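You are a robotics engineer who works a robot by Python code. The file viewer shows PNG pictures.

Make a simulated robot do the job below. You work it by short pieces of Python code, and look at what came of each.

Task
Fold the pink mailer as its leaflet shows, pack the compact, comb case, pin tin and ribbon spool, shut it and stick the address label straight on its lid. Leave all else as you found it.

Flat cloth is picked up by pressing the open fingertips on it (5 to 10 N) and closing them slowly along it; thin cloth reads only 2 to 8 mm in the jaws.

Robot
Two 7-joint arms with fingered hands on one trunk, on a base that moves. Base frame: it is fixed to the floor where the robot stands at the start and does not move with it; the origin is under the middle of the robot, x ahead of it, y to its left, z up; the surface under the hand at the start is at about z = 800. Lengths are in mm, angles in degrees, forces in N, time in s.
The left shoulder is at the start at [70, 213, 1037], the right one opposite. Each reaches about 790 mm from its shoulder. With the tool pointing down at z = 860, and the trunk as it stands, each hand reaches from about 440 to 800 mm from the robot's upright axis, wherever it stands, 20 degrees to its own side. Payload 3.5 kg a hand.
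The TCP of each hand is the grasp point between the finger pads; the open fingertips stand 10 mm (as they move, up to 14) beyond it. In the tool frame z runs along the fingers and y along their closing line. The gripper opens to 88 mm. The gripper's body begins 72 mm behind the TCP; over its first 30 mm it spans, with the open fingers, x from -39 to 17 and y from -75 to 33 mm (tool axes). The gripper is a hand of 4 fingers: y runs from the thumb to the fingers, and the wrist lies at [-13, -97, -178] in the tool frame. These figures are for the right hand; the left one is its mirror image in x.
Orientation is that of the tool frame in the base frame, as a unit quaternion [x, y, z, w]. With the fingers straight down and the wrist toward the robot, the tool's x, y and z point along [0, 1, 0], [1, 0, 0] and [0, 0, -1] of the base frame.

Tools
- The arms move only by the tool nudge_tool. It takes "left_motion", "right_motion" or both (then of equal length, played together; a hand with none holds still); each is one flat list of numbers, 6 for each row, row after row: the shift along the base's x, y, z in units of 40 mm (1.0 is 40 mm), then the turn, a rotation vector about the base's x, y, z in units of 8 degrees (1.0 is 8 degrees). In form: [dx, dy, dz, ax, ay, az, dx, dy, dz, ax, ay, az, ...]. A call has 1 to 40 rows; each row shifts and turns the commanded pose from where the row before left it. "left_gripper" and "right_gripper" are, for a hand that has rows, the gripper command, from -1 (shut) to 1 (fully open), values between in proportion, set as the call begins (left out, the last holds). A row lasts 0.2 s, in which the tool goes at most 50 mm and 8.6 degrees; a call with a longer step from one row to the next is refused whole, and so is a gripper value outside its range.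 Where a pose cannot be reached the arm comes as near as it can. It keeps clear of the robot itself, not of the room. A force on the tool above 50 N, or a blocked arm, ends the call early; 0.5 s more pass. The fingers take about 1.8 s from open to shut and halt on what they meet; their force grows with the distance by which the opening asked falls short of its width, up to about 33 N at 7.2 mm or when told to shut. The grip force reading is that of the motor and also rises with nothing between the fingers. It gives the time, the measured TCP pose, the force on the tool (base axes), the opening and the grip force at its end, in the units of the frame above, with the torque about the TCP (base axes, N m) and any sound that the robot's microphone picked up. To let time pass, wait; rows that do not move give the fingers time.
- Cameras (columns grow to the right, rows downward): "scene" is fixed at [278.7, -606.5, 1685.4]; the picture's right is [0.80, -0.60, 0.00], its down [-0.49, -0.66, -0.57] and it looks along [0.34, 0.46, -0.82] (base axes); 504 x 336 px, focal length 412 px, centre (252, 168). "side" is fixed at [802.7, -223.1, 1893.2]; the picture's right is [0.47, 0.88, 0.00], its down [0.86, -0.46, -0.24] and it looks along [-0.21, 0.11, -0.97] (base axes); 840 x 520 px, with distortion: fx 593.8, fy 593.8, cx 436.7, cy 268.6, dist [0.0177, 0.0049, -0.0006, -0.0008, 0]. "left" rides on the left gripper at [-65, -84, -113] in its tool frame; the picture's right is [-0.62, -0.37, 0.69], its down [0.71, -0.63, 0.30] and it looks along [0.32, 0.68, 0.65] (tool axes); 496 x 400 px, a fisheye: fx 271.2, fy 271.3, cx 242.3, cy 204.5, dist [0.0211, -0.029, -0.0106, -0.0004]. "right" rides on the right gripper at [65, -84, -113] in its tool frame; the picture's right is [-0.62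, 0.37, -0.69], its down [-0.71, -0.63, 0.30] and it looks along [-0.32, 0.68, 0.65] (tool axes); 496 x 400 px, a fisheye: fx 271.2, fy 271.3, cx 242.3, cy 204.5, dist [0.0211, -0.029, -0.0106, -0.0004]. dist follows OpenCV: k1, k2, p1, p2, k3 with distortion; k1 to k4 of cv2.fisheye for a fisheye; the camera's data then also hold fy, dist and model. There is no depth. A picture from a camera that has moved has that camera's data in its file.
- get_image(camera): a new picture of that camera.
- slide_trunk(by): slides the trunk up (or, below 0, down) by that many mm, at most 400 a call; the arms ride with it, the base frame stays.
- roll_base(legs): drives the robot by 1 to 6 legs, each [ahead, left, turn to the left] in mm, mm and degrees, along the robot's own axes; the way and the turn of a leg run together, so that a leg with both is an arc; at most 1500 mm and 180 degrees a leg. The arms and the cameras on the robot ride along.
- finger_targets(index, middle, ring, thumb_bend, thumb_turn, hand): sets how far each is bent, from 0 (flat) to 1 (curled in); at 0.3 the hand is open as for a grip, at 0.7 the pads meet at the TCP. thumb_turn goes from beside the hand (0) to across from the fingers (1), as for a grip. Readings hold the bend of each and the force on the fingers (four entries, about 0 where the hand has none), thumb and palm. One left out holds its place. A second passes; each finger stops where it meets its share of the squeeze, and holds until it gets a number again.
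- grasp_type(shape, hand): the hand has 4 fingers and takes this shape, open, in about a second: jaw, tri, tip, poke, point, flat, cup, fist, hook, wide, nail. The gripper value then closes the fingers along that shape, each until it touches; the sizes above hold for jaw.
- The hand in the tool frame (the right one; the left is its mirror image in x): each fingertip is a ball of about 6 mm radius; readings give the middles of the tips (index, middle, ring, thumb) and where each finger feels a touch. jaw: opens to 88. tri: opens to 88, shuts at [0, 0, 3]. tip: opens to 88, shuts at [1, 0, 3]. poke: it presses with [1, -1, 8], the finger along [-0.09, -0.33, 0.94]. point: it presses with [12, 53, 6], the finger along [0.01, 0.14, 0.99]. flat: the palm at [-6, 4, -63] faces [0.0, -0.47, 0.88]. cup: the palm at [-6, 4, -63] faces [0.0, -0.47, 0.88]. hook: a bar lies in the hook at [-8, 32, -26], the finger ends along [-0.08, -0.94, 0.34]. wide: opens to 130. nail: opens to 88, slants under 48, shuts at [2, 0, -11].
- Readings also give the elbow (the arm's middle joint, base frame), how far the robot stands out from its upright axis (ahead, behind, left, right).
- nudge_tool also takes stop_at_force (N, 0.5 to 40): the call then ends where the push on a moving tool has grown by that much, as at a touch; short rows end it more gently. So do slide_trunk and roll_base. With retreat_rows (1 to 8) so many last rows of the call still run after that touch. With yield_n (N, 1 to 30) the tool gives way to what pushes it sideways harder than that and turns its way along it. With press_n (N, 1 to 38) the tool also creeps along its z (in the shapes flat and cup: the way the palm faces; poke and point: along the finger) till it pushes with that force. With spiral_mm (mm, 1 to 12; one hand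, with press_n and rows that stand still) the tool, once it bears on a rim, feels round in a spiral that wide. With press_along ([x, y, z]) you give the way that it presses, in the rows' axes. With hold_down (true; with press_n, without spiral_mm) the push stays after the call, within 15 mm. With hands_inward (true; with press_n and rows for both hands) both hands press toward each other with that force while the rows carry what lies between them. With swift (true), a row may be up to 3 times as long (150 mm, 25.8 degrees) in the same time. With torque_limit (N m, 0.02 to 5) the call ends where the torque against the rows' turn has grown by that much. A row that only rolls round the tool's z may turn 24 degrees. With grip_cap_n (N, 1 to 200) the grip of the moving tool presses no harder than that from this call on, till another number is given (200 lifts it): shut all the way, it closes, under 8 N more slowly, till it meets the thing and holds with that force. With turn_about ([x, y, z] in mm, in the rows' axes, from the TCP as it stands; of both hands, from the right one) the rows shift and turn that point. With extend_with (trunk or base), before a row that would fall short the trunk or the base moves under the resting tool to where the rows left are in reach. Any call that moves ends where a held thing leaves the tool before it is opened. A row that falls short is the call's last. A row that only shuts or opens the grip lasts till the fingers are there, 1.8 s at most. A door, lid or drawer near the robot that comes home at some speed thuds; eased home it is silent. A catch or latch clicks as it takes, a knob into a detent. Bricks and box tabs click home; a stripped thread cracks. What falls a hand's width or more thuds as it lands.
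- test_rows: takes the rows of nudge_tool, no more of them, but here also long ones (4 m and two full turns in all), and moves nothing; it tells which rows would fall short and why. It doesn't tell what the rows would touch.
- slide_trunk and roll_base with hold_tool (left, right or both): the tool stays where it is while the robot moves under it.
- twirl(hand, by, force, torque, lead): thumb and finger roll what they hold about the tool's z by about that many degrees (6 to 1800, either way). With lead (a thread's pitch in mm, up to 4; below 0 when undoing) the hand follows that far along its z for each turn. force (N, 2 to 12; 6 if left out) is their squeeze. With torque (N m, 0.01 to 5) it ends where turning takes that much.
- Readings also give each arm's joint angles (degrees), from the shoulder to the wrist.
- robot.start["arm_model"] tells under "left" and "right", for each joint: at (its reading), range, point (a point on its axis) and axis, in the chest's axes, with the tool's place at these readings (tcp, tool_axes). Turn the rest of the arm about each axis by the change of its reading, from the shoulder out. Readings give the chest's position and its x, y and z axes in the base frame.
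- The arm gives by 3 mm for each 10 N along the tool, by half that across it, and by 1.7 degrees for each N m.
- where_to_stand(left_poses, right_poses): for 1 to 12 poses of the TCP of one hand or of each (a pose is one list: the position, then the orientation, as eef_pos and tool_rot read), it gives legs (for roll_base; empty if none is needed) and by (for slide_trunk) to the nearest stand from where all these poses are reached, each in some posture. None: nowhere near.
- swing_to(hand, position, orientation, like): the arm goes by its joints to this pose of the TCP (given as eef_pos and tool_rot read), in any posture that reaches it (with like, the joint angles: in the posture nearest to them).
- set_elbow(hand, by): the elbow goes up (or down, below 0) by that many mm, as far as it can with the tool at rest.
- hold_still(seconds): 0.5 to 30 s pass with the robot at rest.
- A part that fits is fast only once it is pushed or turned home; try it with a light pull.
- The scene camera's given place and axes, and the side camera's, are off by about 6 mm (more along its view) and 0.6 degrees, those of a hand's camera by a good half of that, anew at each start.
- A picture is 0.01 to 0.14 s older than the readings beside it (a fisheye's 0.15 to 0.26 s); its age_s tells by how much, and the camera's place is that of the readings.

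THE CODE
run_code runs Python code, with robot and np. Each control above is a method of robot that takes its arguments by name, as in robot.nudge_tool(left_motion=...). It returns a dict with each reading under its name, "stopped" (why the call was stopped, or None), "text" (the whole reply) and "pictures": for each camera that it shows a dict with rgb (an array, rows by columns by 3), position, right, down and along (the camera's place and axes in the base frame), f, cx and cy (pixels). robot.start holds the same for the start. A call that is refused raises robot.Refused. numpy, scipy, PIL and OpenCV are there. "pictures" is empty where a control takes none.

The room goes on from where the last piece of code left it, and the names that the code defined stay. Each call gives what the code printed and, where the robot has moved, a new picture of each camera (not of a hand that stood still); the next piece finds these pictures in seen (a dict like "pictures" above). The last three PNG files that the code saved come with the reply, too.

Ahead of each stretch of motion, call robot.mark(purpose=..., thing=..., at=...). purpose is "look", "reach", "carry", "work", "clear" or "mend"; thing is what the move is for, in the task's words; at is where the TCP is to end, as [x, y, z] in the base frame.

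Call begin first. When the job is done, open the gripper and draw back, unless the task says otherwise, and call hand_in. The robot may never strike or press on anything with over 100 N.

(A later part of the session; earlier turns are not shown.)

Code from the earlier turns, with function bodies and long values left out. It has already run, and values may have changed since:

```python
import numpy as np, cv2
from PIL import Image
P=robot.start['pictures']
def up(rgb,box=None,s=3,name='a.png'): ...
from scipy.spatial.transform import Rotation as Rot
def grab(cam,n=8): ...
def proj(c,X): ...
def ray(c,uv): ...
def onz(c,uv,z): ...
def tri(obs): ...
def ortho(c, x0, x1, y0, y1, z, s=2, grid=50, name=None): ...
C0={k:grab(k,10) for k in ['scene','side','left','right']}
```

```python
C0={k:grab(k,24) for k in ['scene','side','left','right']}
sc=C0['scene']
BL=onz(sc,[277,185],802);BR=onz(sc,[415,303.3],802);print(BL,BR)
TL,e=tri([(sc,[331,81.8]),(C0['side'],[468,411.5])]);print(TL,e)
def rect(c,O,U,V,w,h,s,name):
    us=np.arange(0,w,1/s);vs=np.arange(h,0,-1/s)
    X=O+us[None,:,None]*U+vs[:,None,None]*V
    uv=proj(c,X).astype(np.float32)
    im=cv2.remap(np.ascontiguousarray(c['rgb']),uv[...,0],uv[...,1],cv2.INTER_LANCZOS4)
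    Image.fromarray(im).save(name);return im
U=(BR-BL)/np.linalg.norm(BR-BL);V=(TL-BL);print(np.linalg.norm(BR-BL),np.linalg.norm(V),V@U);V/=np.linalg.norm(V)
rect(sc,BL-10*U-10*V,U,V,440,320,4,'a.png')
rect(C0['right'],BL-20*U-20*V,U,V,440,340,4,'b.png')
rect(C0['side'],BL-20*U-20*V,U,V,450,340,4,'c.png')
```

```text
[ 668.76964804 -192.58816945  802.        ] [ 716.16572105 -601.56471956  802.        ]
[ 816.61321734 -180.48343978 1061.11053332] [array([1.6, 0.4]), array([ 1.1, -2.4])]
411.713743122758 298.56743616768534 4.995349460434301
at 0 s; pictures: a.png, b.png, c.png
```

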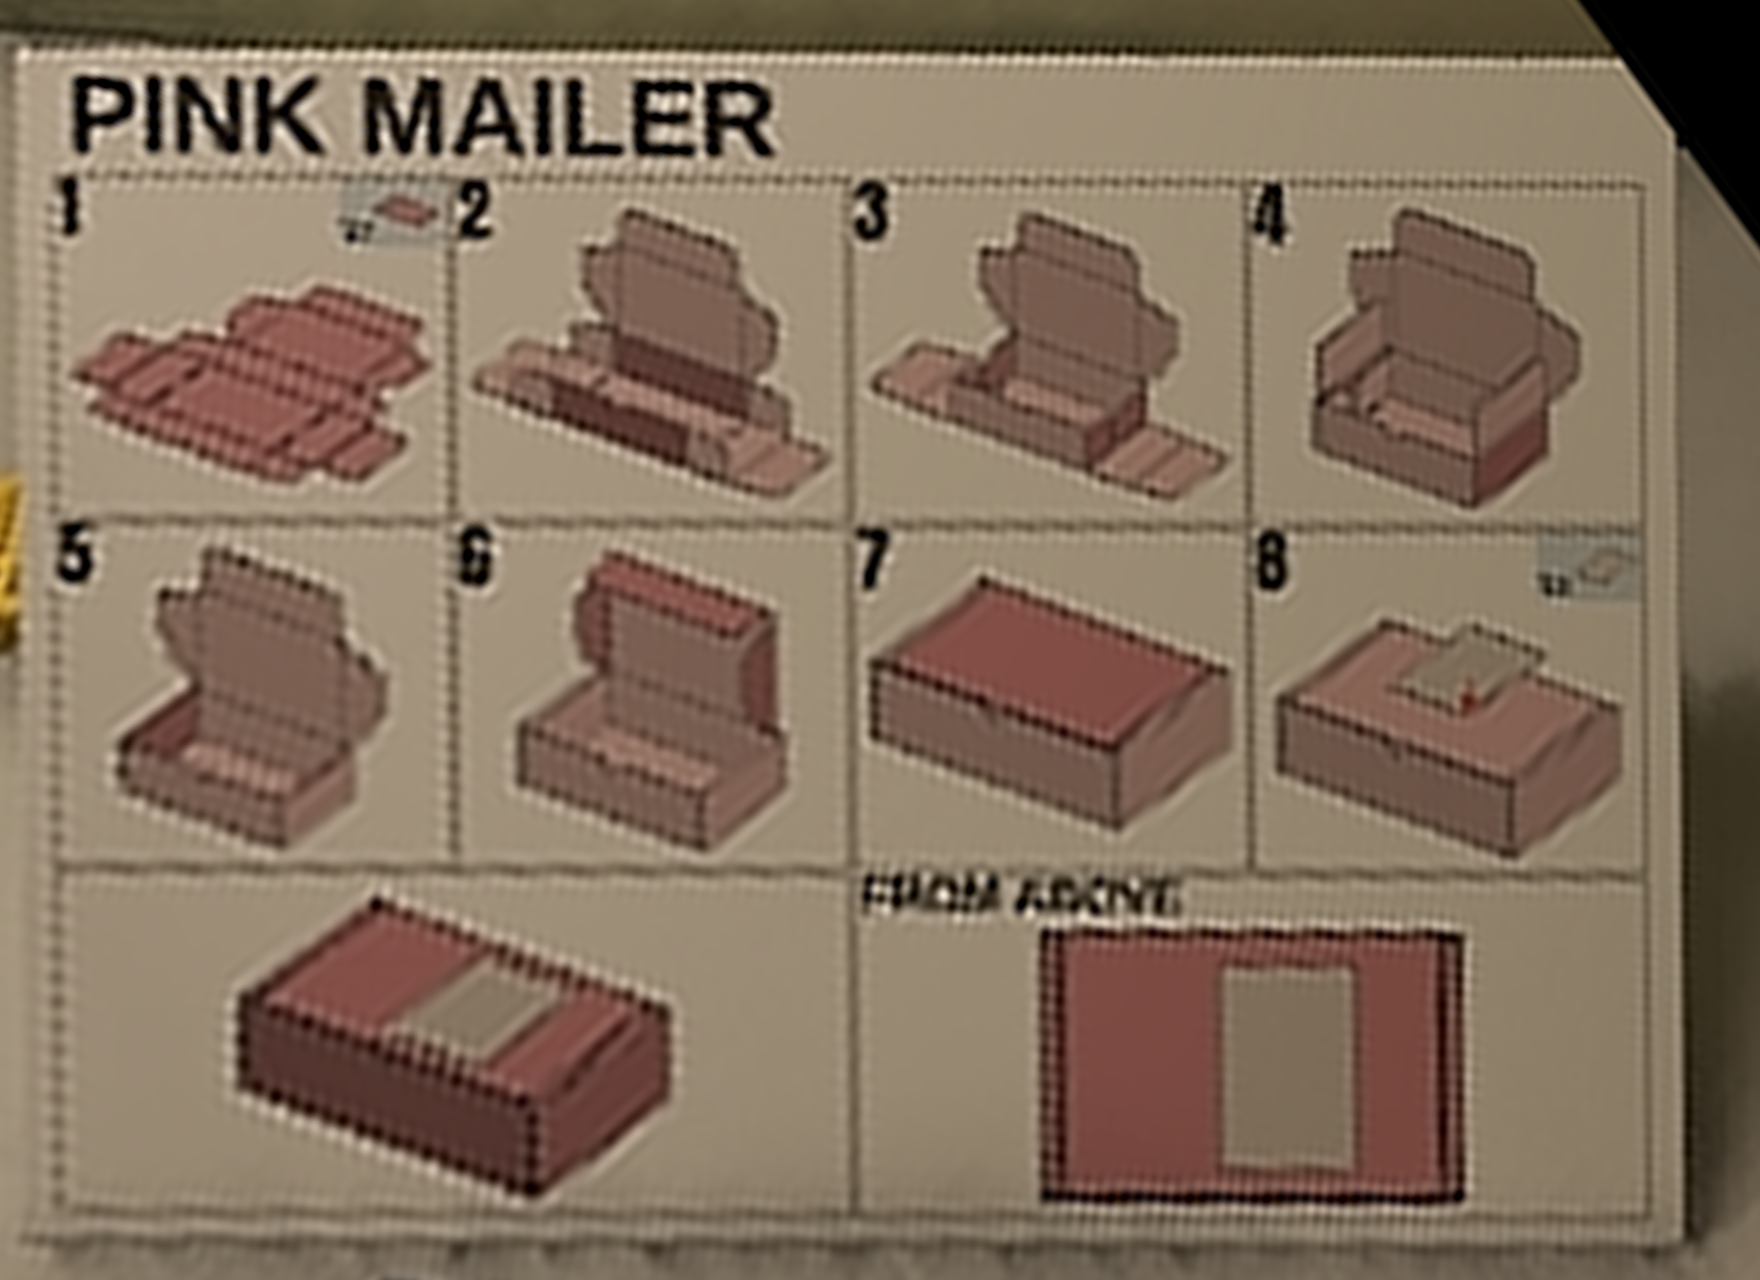

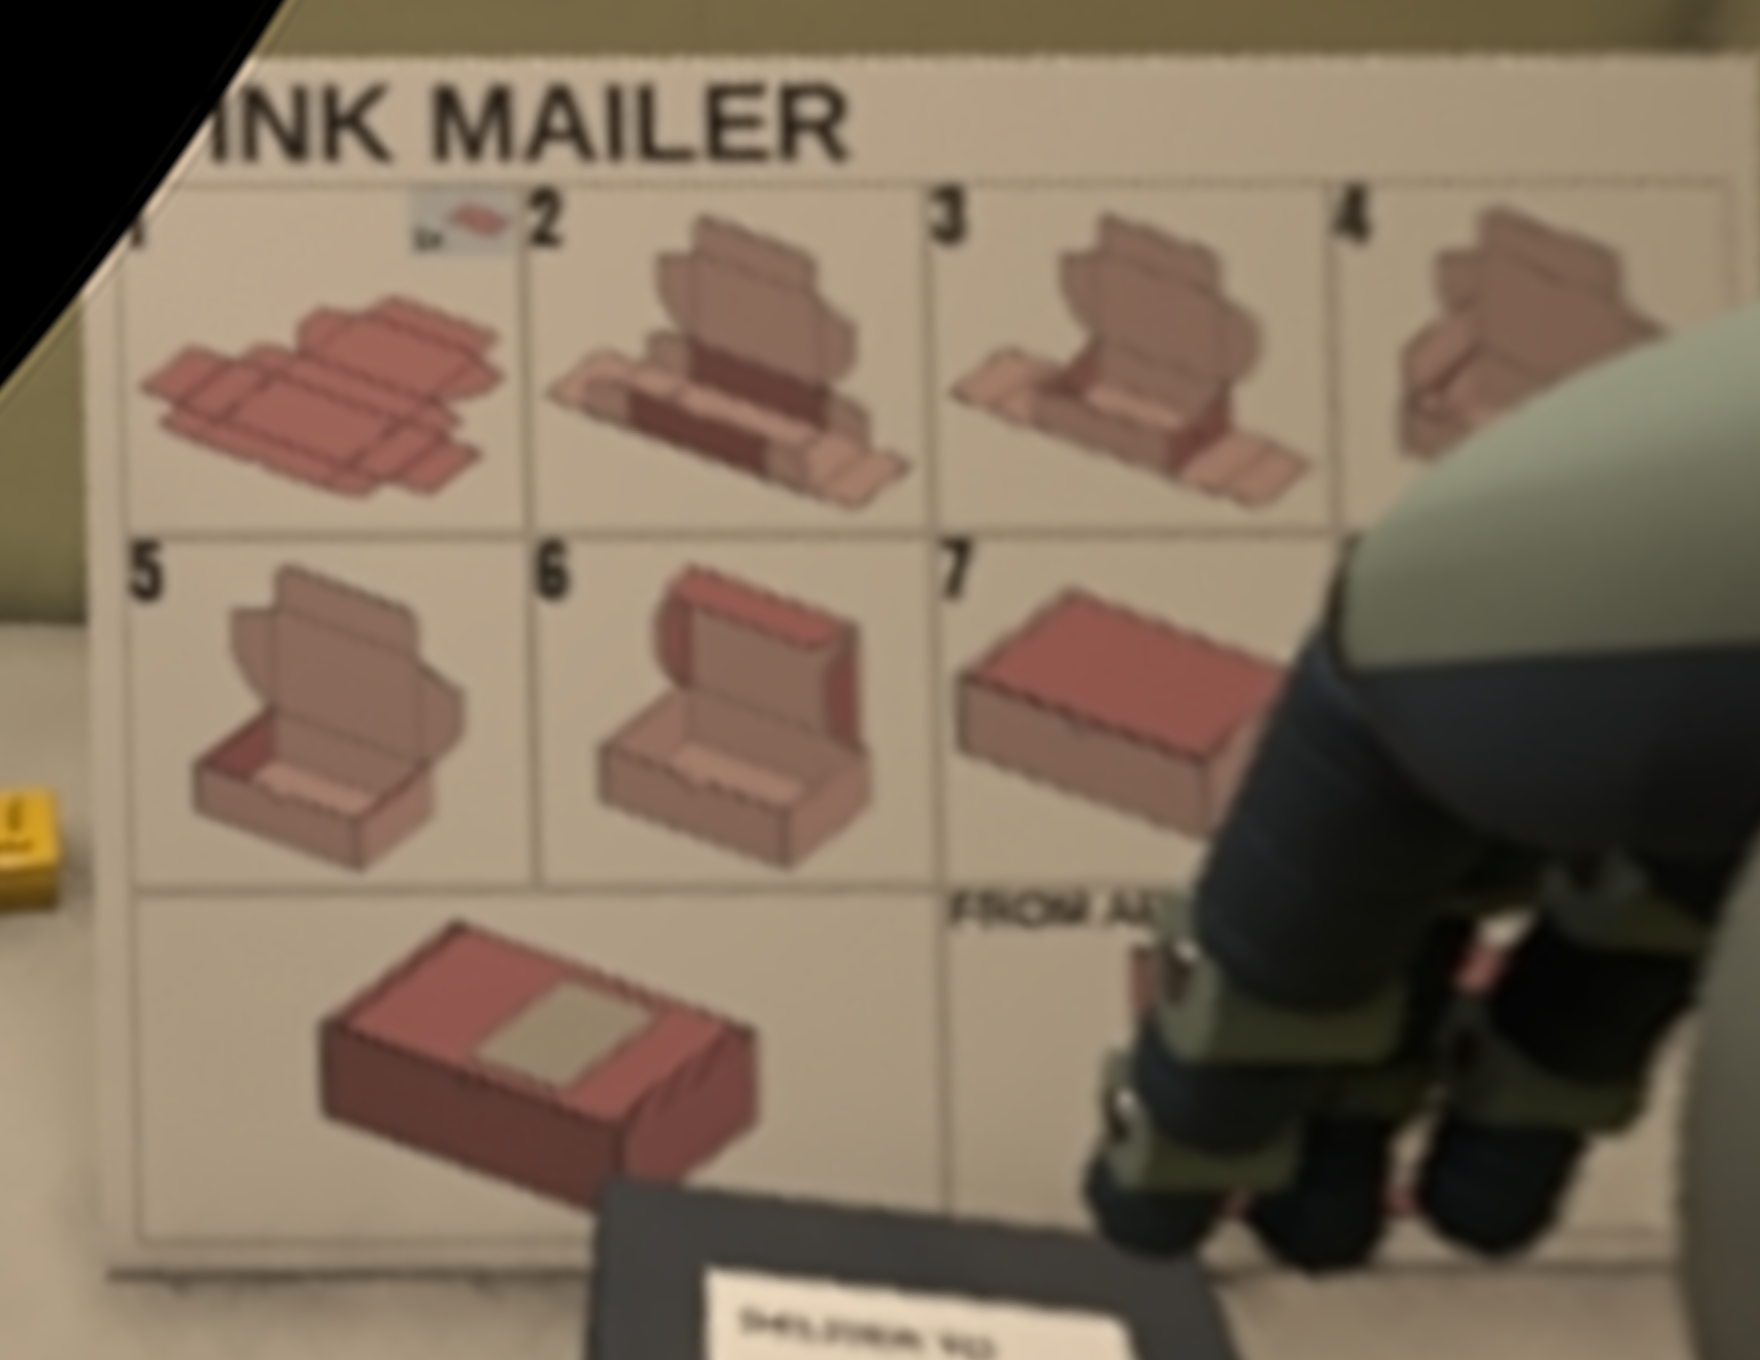

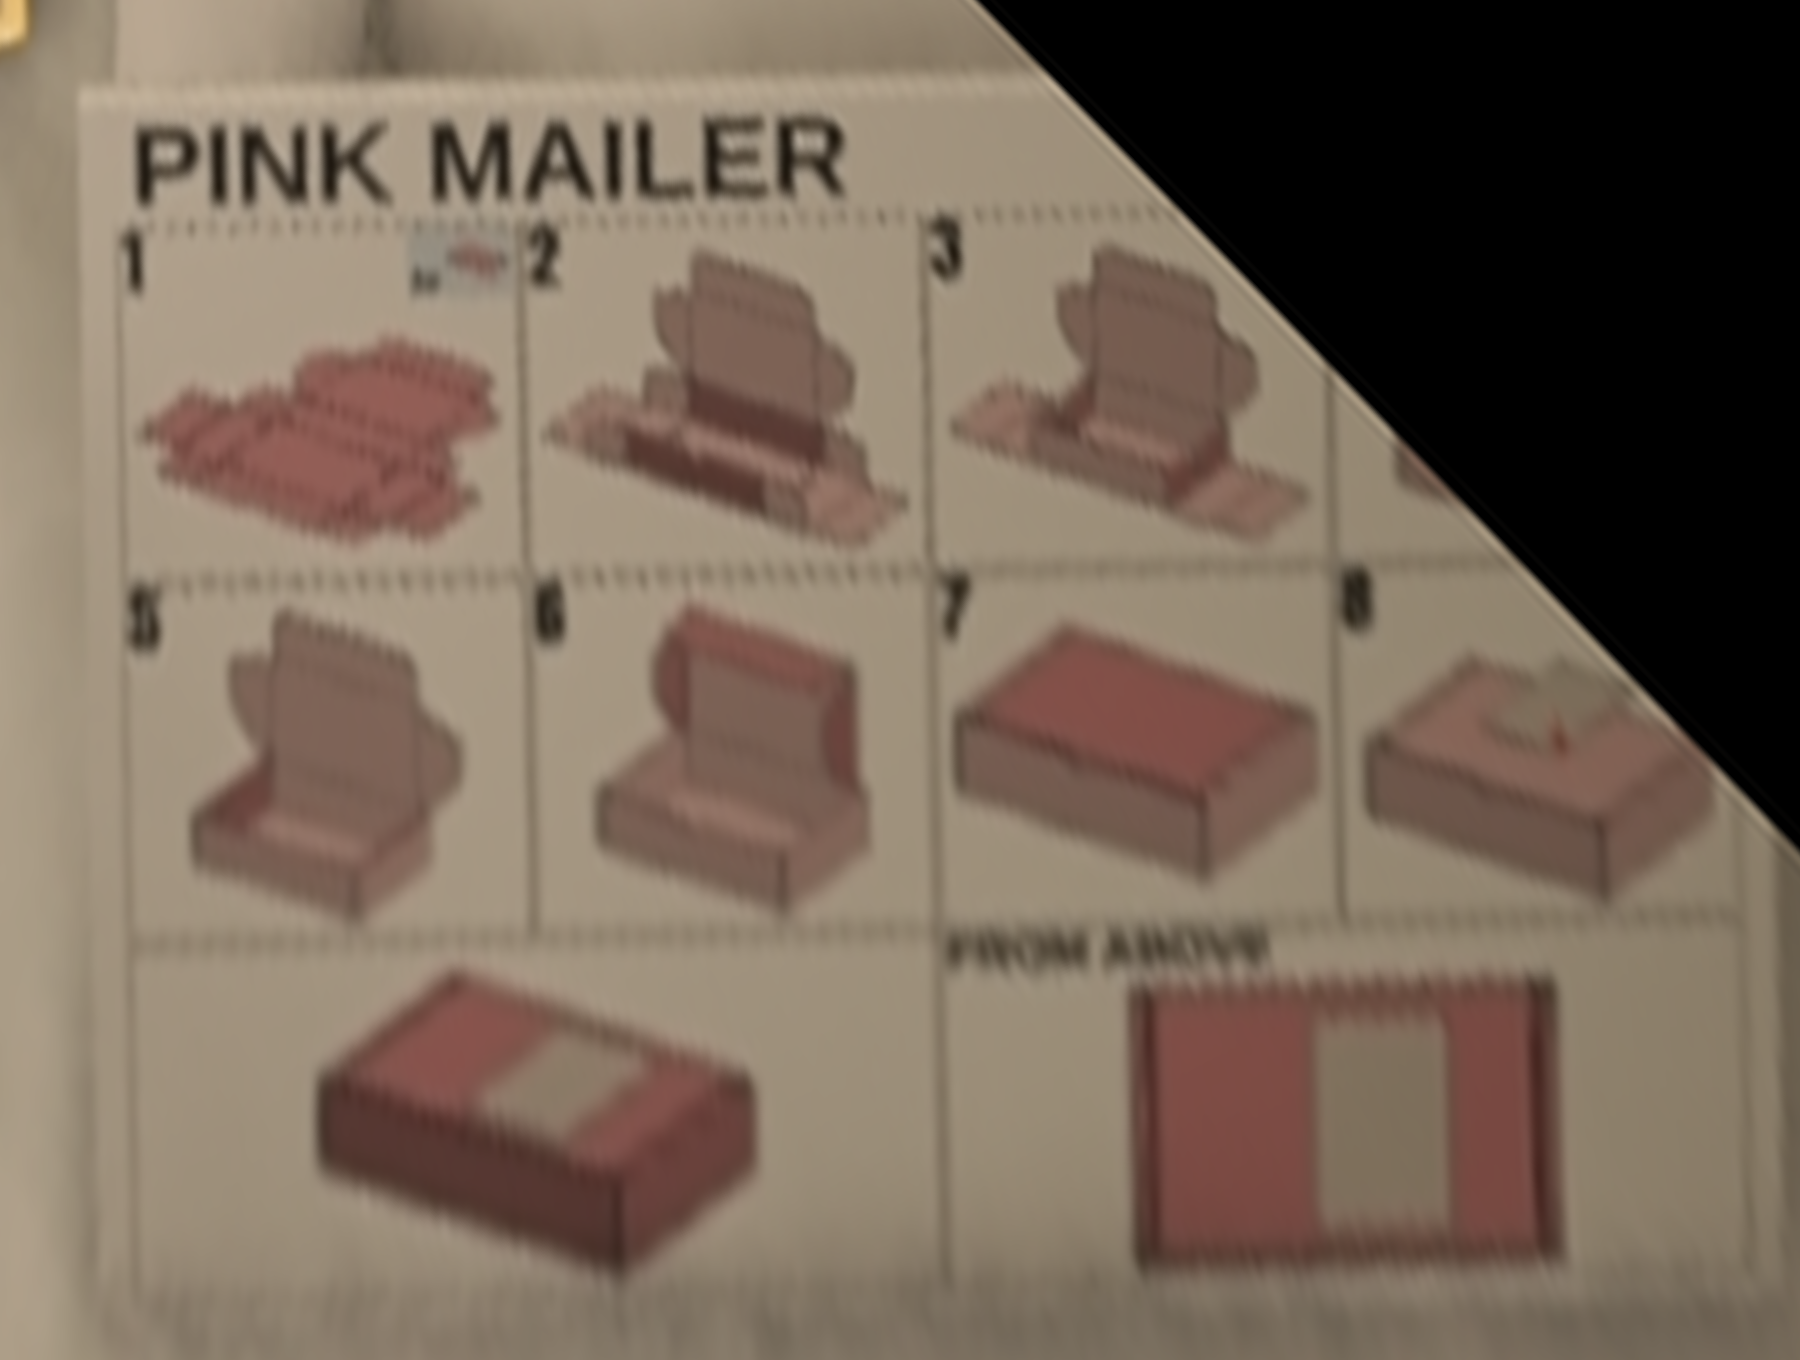

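```python
def enh(rgb,box,s,name,lo=0,hi=255):
    a=np.asarray(rgb).astype(np.float32)[box[1]:box[3],box[0]:box[2]]
    a=cv2.resize(a,None,fx=s,fy=s,interpolation=cv2.INTER_CUBIC)
    a=np.clip((a-lo)/(hi-lo)*255,0,255).astype(np.uint8)
    Image.fromarray(a).save(name)
enh(C0['side']['rgb'],(400,100,710,430),4.5,'a.png',60,220)
enh(C0['scene']['rgb'],(90,40,320,210),7,'b.png',40,220)
enh(C0['left']['rgb'],(230,0,496,400),4,'c.png',40,200)
```

```text
at 0 s; pictures: a.png, b.png, c.png
```

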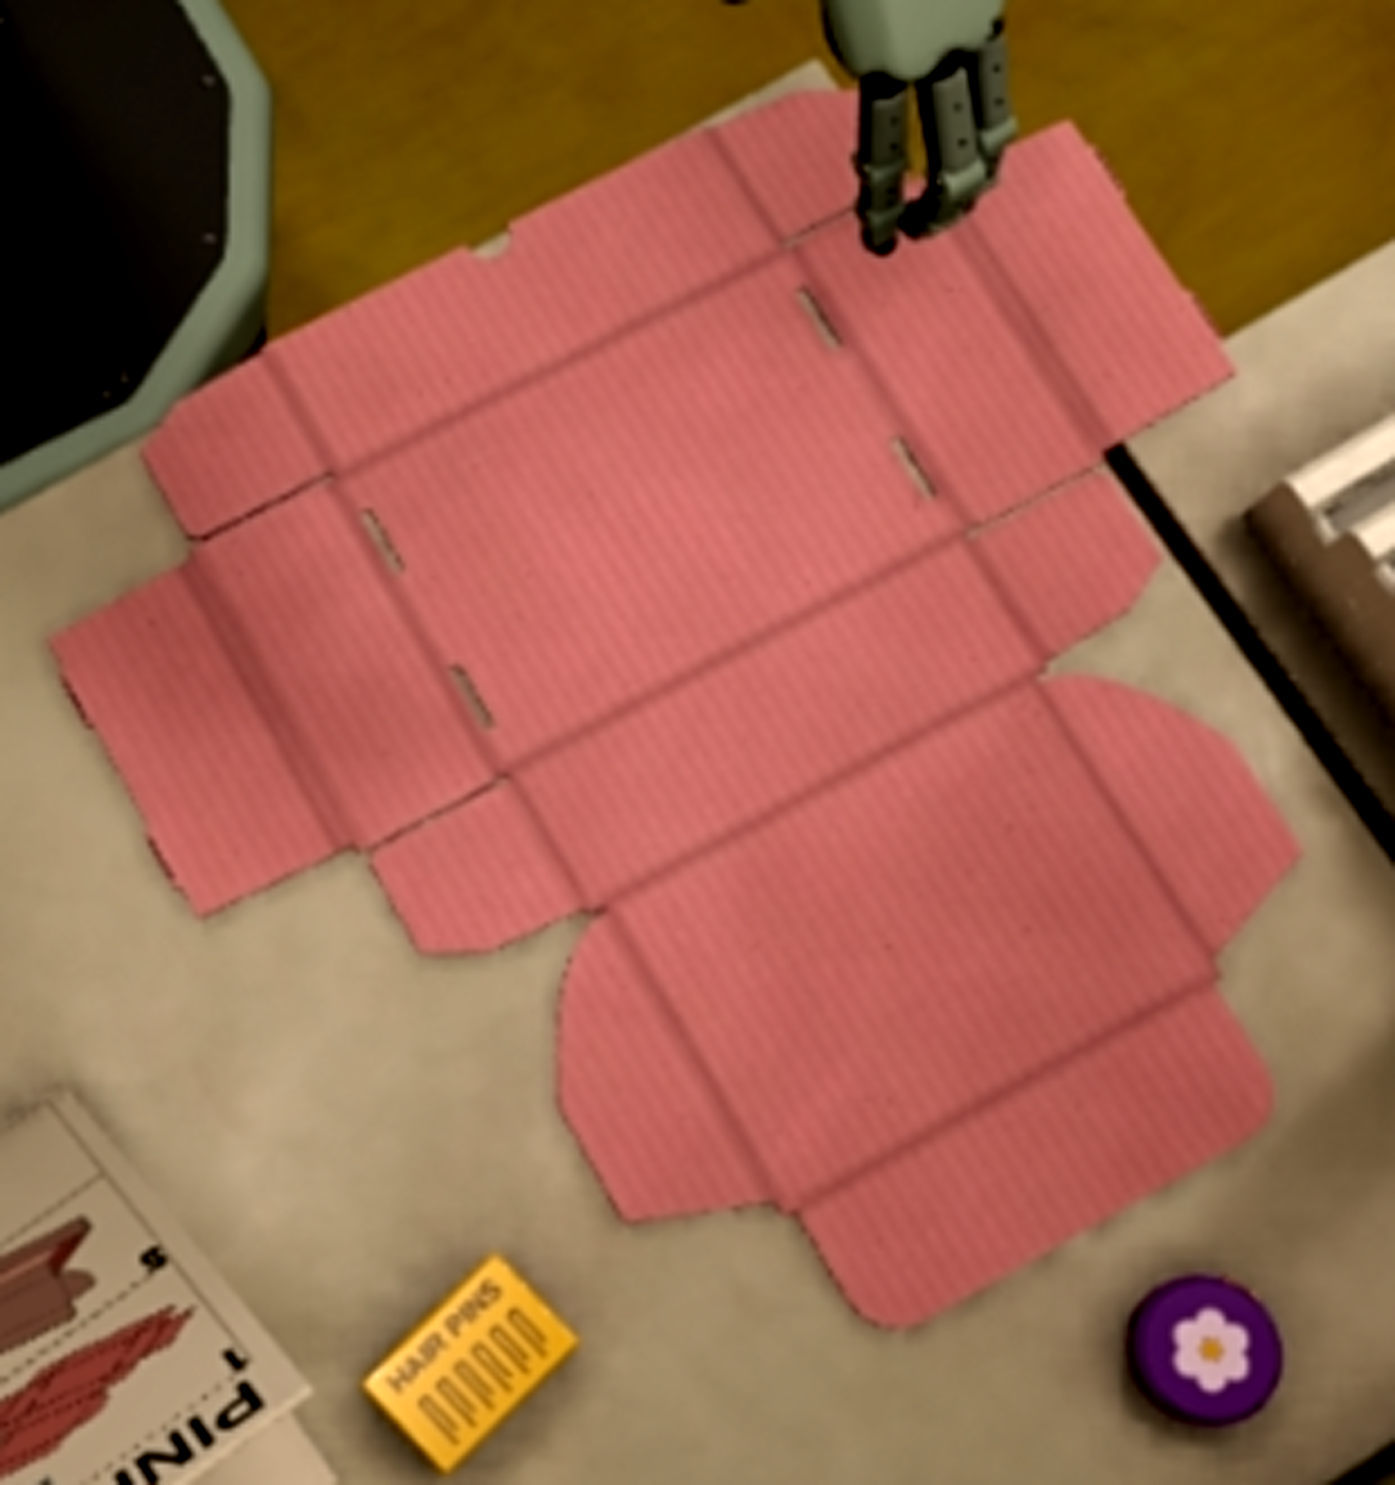

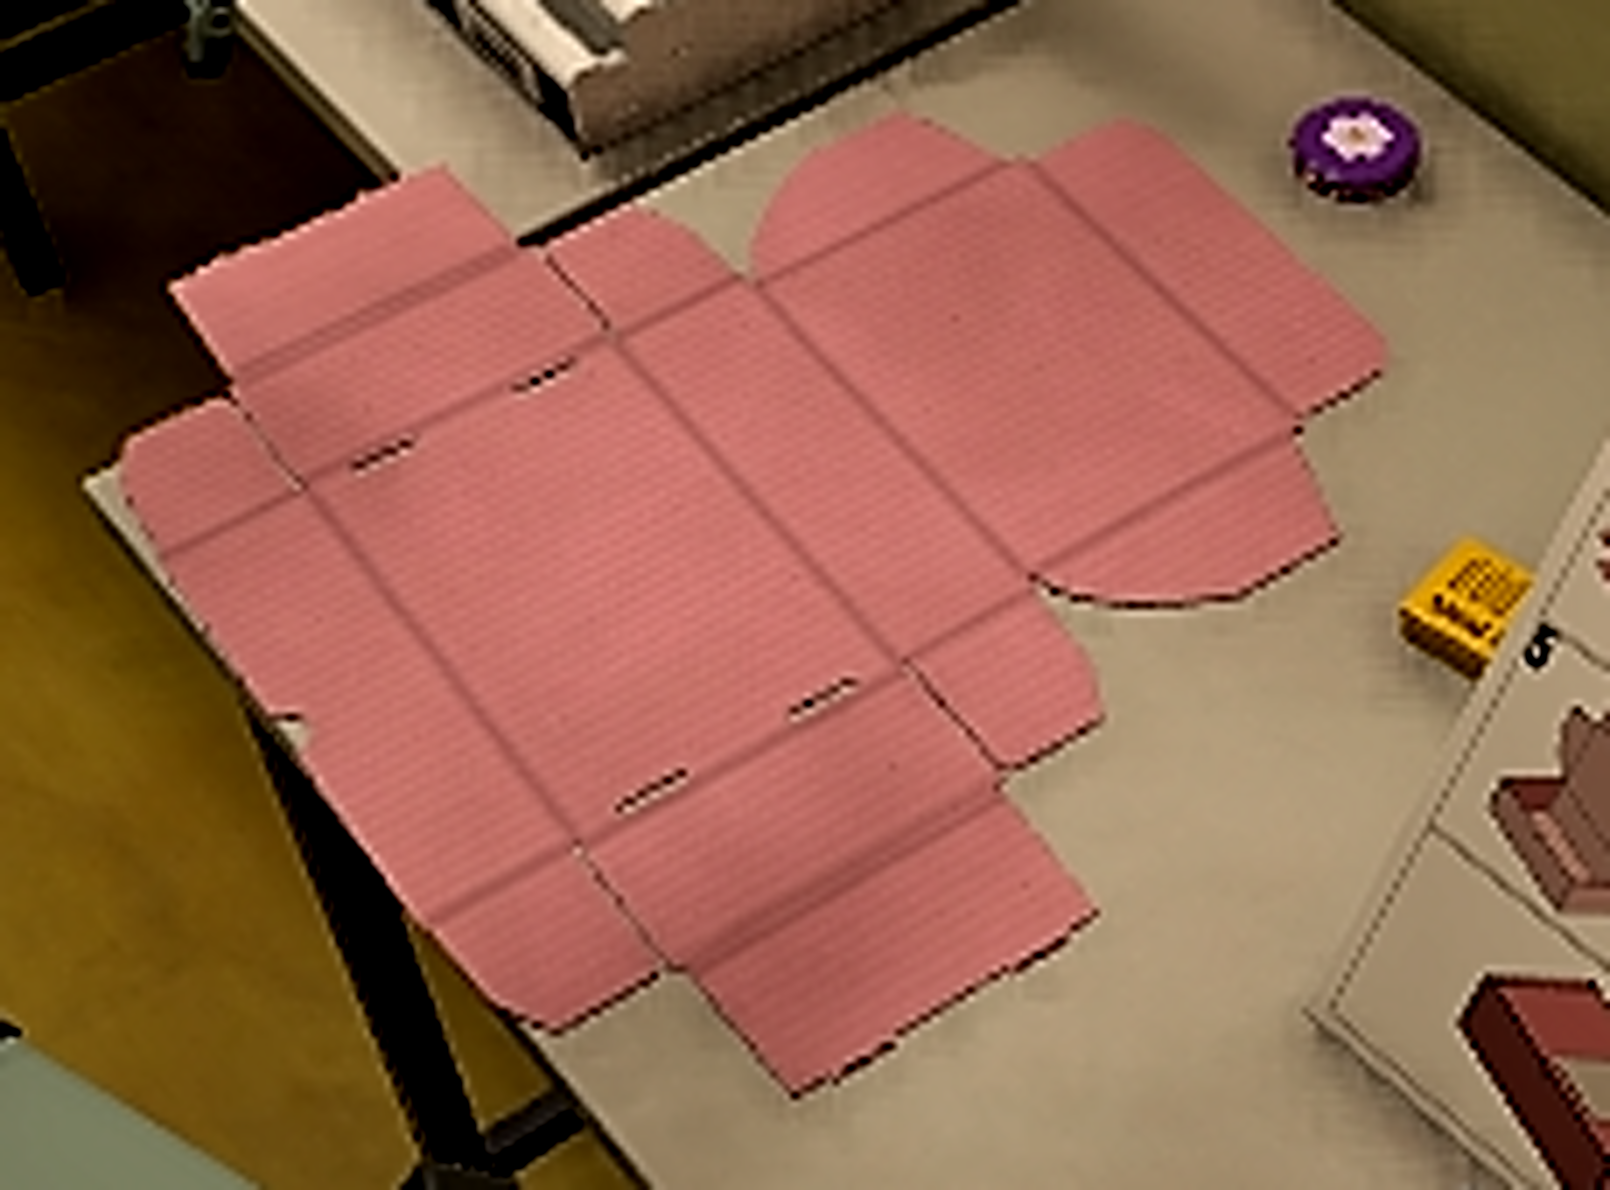

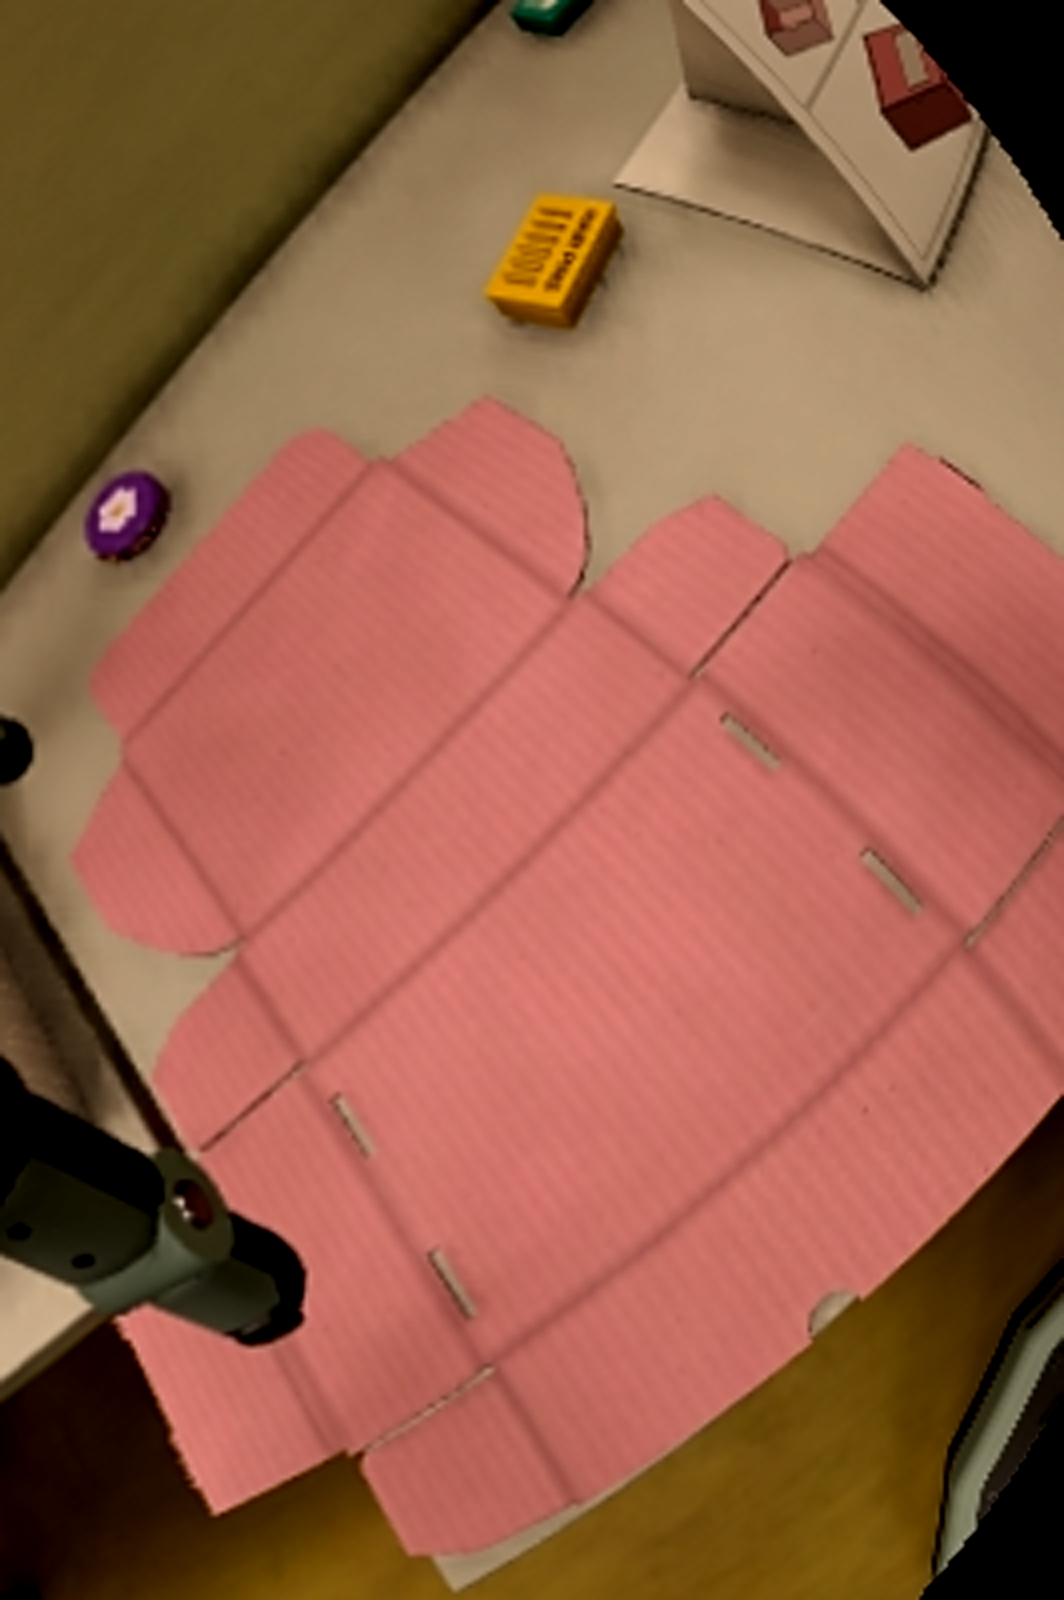

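```python
from scipy.optimize import least_squares
def z2o(box,s): return lambda x,y:np.array([box[0]+(x+.5)/s-.5,box[1]+(y+.5)/s-.5])
a=z2o((400,100),4.5);b=z2o((90,40),7);c=z2o((230,0),4)
OBS={'FR':dict(side=a(333,477),scene=b(580,845),left=c(966,946)),
'FL':dict(side=a(790,245),scene=b(303,488),left=c(490,1367)),
'BR':dict(side=a(503,776),scene=b(905,660),left=c(695,677)),
'BL':dict(side=a(970,533),scene=b(610,333),left=c(303,1066)),
'sFR':dict(side=a(384,540),scene=b(652,794),left=c(892,882)),
'sBR':dict(side=a(473,697),scene=b(824,701),left=c(751,741)),
'sFL':dict(side=a(821,318),scene=b(383,457),left=c(452,1283)),
'sBL':dict(side=a(914,468),scene=b(545,377),left=c(353,1127)),
'hR':dict(side=a(607,907),scene=b(1030,575),left=c(574,596)),
'hL':dict(side=a(1037,675),scene=b(757,287),left=c(243,938)),
'iRF':dict(side=a(49,640),scene=b(795,1096),right=np.array([28,112.5])),
'iRB':dict(side=a(203,917),scene=b(1100,910),left=c(909,443),right=np.array([97,75])),
'iLF':dict(side=a(1073,121),scene=b(170,287),left=c(217,1515)),
'iLB':dict(side=a(1236,375),scene=b(442,165)),
'dR':dict(side=a(630,1221),scene=b(1340,538),left=c(487,396)),
'dL':dict(side=a(1300,852),scene=b(905,113),left=c(72,858)),
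'tR':dict(side=a(797,1212),scene=b(1295,420),left=c(371,462)),
'tL':dict(side=a(1212,980),scene=b(1030,163),left=c(125,738)),
'eBR':dict(side=a(422,950),scene=b(1103,712),left=c(716,495)),
'eFR':dict(side=a(143,455),scene=b(555,1030)),
'wFR':dict(side=a(264,350),scene=b(425,925)),
'wFL':dict(side=a(708,127),scene=b(162,557),left=c(577,1503)),
'tab':dict(side=a(817,60),scene=b(84,482),left=c(456,1590)),
'flower':dict(side=a(1211,1350),scene=b(1357,134),left=c(118,511)),
'leafBL':dict(side=np.array([414,342.]),scene=np.array([277,185.]),left=c(926,287),right=np.array([142.5,102.5])),
'leafTL':dict(side=np.array([469,409.]),scene=np.array([331,81.8])),
}
enh(C0['right']['rgb'],(0,0,300,300),5,'a.png',20,220)
enh(C0['side']['rgb'],(90,260,370,420),5.5,'b.png',20,240)
enh(C0['scene']['rgb'],(220,190,370,310),9,'c.png',10,240)
```

```text
at 0 s; pictures: a.png, b.png, c.png
```

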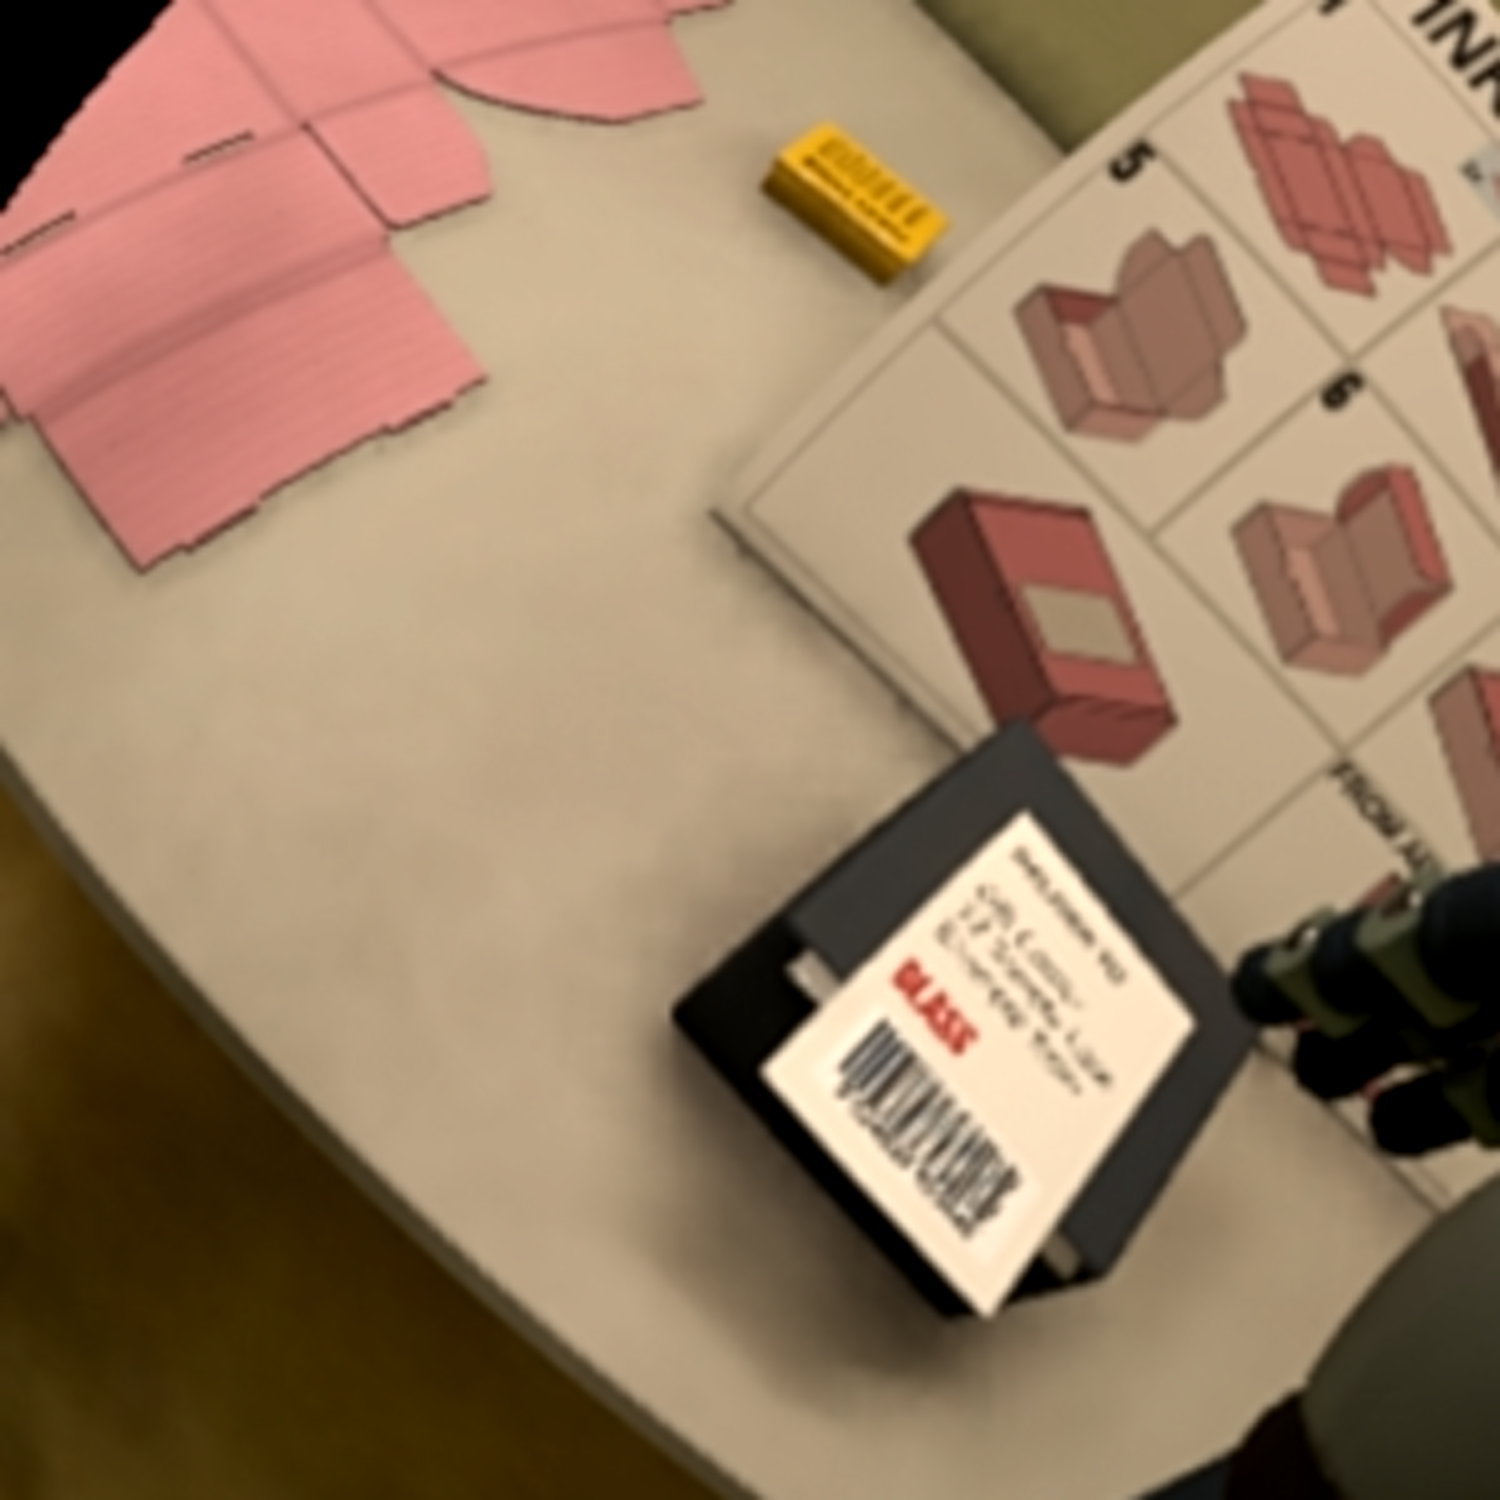

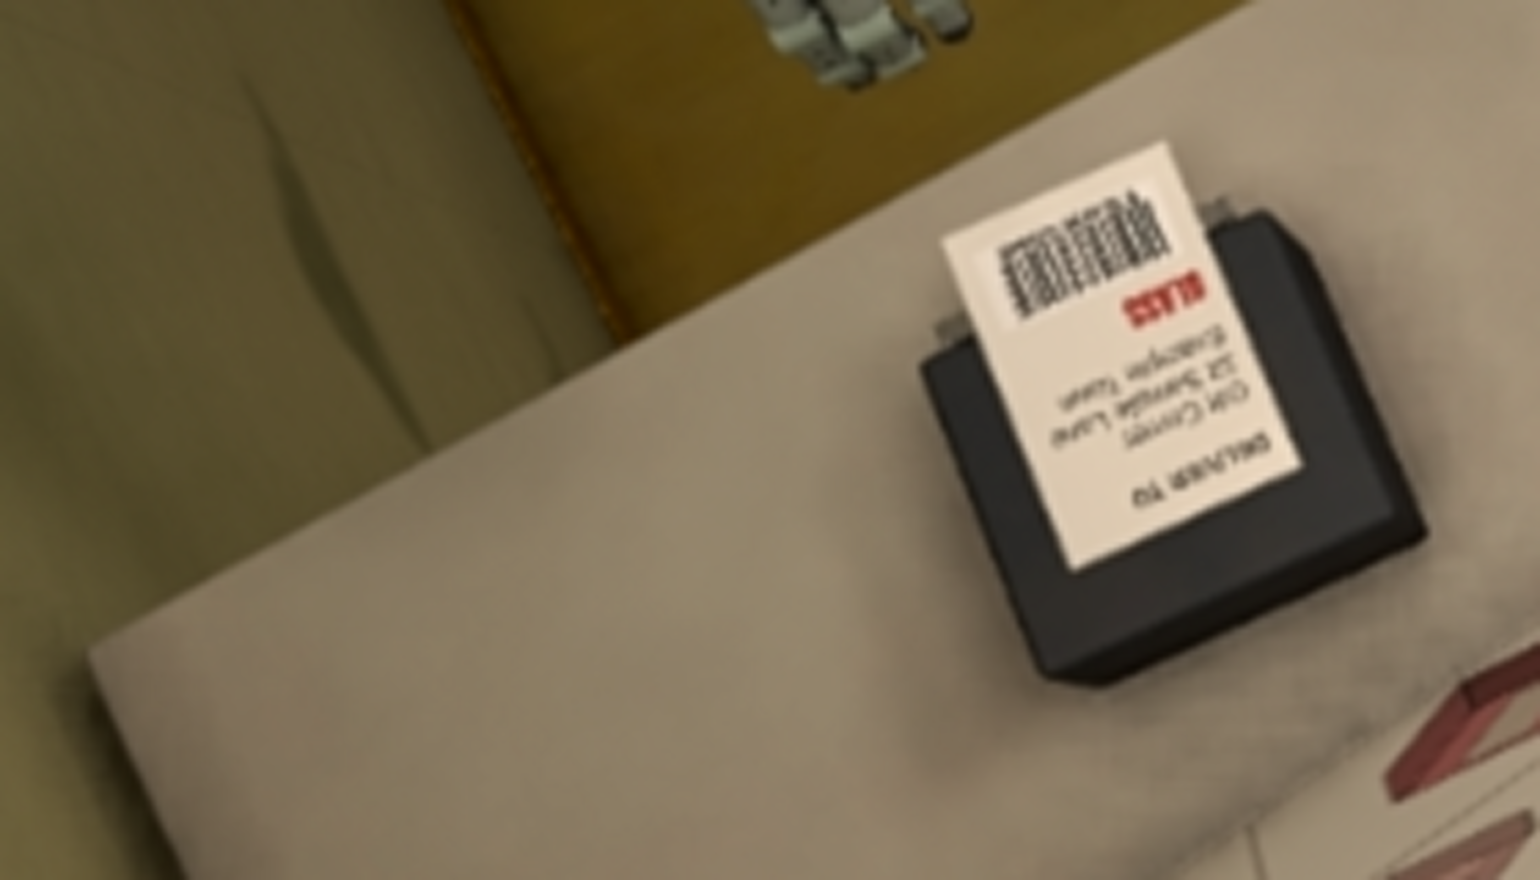

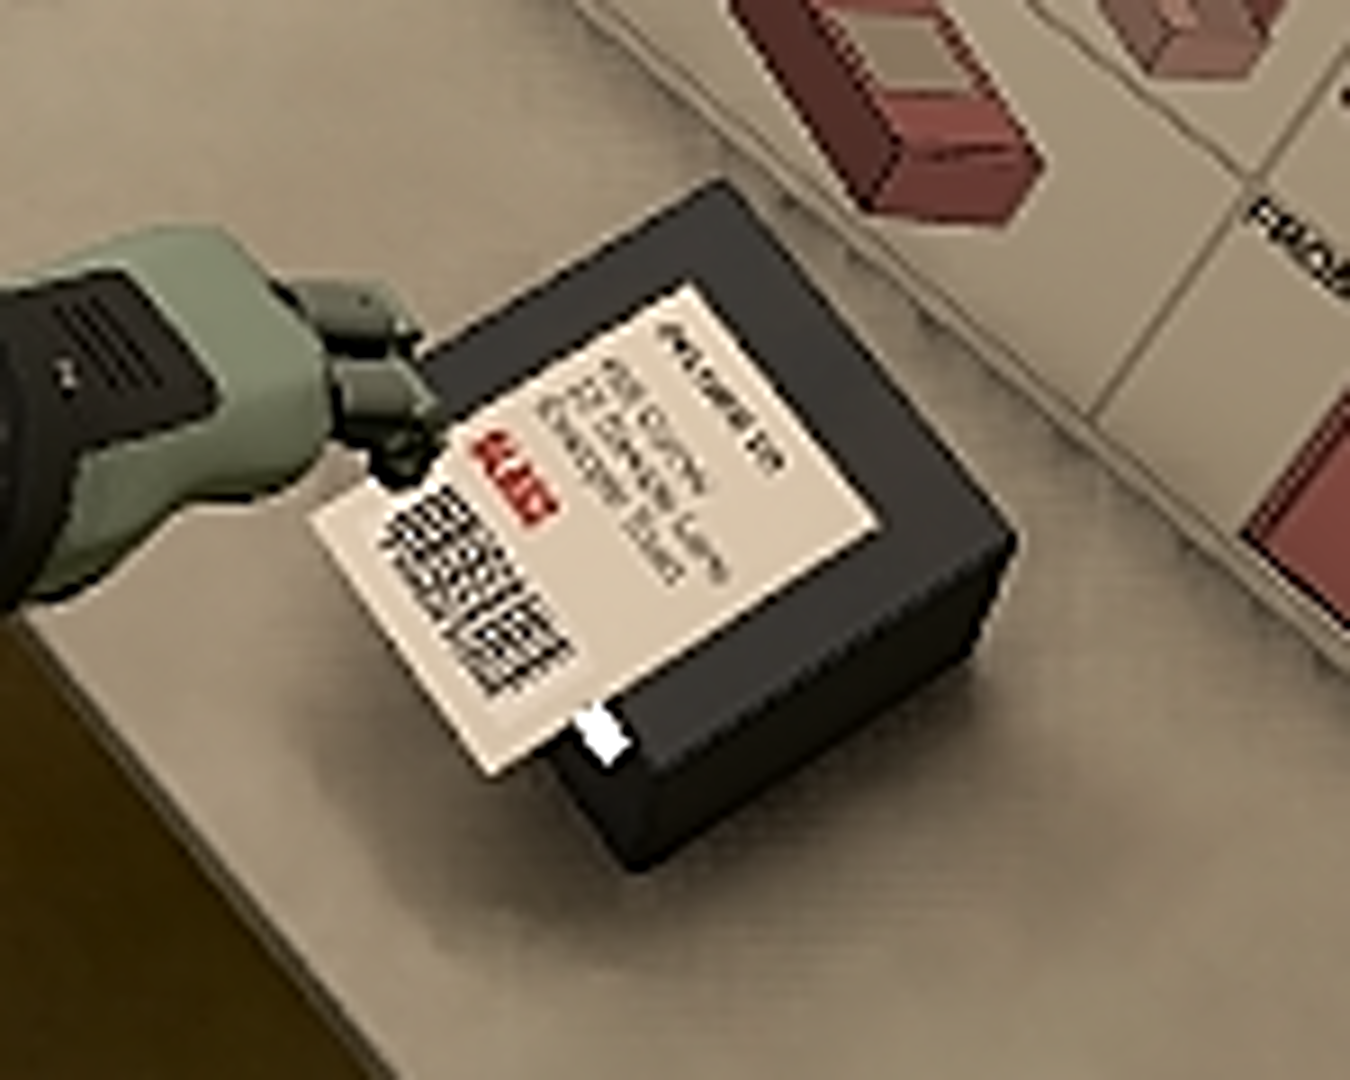

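```python
r_=z2o((0,0),5);s_=z2o((90,260),5.5);n_=z2o((220,190),9)
for k,v in dict(iRF=(142,569),iRB=(487,377),BR=(303,123),hR=(432,70),dR=(703,98),eBR=(492,191),sBR=(218,149),sFR=(39,234),leafBL=(712,511)).items(): OBS[k]['right']=r_(*v)
OBS['labFL']=dict(right=r_(760,1071),side=s_(1164,141),scene=n_(308,516))
OBS['labFR']=dict(right=r_(988,1318),side=s_(941,240),scene=n_(490,778))
OBS['labBL']=dict(right=r_(1026,810),side=s_(1304,465),scene=n_(690,285))
OBS['labBR']=dict(right=r_(1196,1024),side=s_(1072,573),scene=n_(882,525))
OBS['tabR']=dict(side=s_(88,654))
del OBS['tabR']
cams=['side','scene','left','right']
def adj(c,p):
    c=dict(c);Rm=np.stack([c['right'],c['down'],c['along']],1)
    c['position']=c['position']+Rm@p[:3];R2=Rm@Rot.from_rotvec(np.radians(p[3:6])).as_matrix()
    c['right'],c['down'],c['along']=R2.T;return c
keys=list(OBS)
X0=np.array([tri([(C0[k],uv) for k,uv in OBS[n].items()])[0] for n in keys])
flat=['FR','FL','BR','BL','sFR','sBR','sFL','sBL']
def res(p):
    cs={k:adj(C0[k],p[6*i:6*i+6]) for i,k in enumerate(cams)}
    X=p[25:].reshape(-1,3);r=[]
    for n,x in zip(keys,X):
        for k,uv in OBS[n].items(): r+=list((proj(cs[k],x)-uv)/.4)
        if n in flat: r.append((x[2]-p[24])/.3)
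    for i,k in enumerate(cams):
        sg=np.array([4,4,7,.4,.4,.4])*(1 if i<2 else .55); r+=list(p[6*i:6*i+6]/sg)
    r.append((p[24]-802)/6)
    return np.array(r)
sol=least_squares(res,np.r_[np.zeros(24),802,X0.ravel()],loss='soft_l1')
CAL={k:sol.x[6*i:6*i+6] for i,k in enumerate(cams)}
np.set_printoptions(precision=1,suppress=True,linewidth=160)
for k in cams: print(k,np.round(CAL[k],2).tolist())
print('z',sol.x[24],np.sqrt(np.mean(sol.fun**2)))
for n,x in zip(keys,sol.x[25:].reshape(-1,3)): print(n,x)
```

```text
side [-0.78, -0.52, -0.71, -0.21, 0.06, 0.3]
scene [0.19, -0.8, -14.98, -0.29, 0.31, -0.27]
left [1.41, 0.6, 0.27, -0.55, 0.1, -0.16]
right [-0.06, -1.19, 1.95, -0.15, -0.12, 0.33]
z 805.3800012723973 0.5966605350027265
FR [493.1  24.8 805.3]
FL [495.2 252.5 805.4]
BR [643.3  24.  805.4]
BL [645.3 251.4 805.4]
sFR [529.2  29.3 805.4]
sBR [607.2  28.3 805.3]
sFL [531.1 247.3 805.4]
sBL [608.9 246.8 805.4]
hR [710.7  31.2 806.2]
hL [712.2 240.9 807.6]
iRF [ 499.5 -117.2  804.3]
iRB [ 635.  -117.5  804.2]
iLF [503.6 395.8 802.5]
iLB [639.1 390.7 806.1]
dR [826.1 -25.4 805.1]
dL [827.9 296.7 805.2]
tR [854.8  36.5 804.8]
tL [855.1 233.  807.8]
eBR [690.6 -44.1 806.3]
eFR [445.  -42.3 804.1]
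wFR [428.5  26.2 806.2]
wFL [430.4 250.1 807.3]
tab [423.7 312.1 802.1]
flower [976.9 148.3 818. ]
leafBL [ 671.2 -200.5  803.2]
leafTL [ 818.6 -182.8 1063. ]
labFL [ 498.7 -328.7  877.1]
labFR [ 494.1 -404.4  876.8]
labBL [ 612.4 -335.4  877.4]
labBR [ 608.  -411.9  876.4]
at 0 s; pictures: none, as the robot has not moved
```

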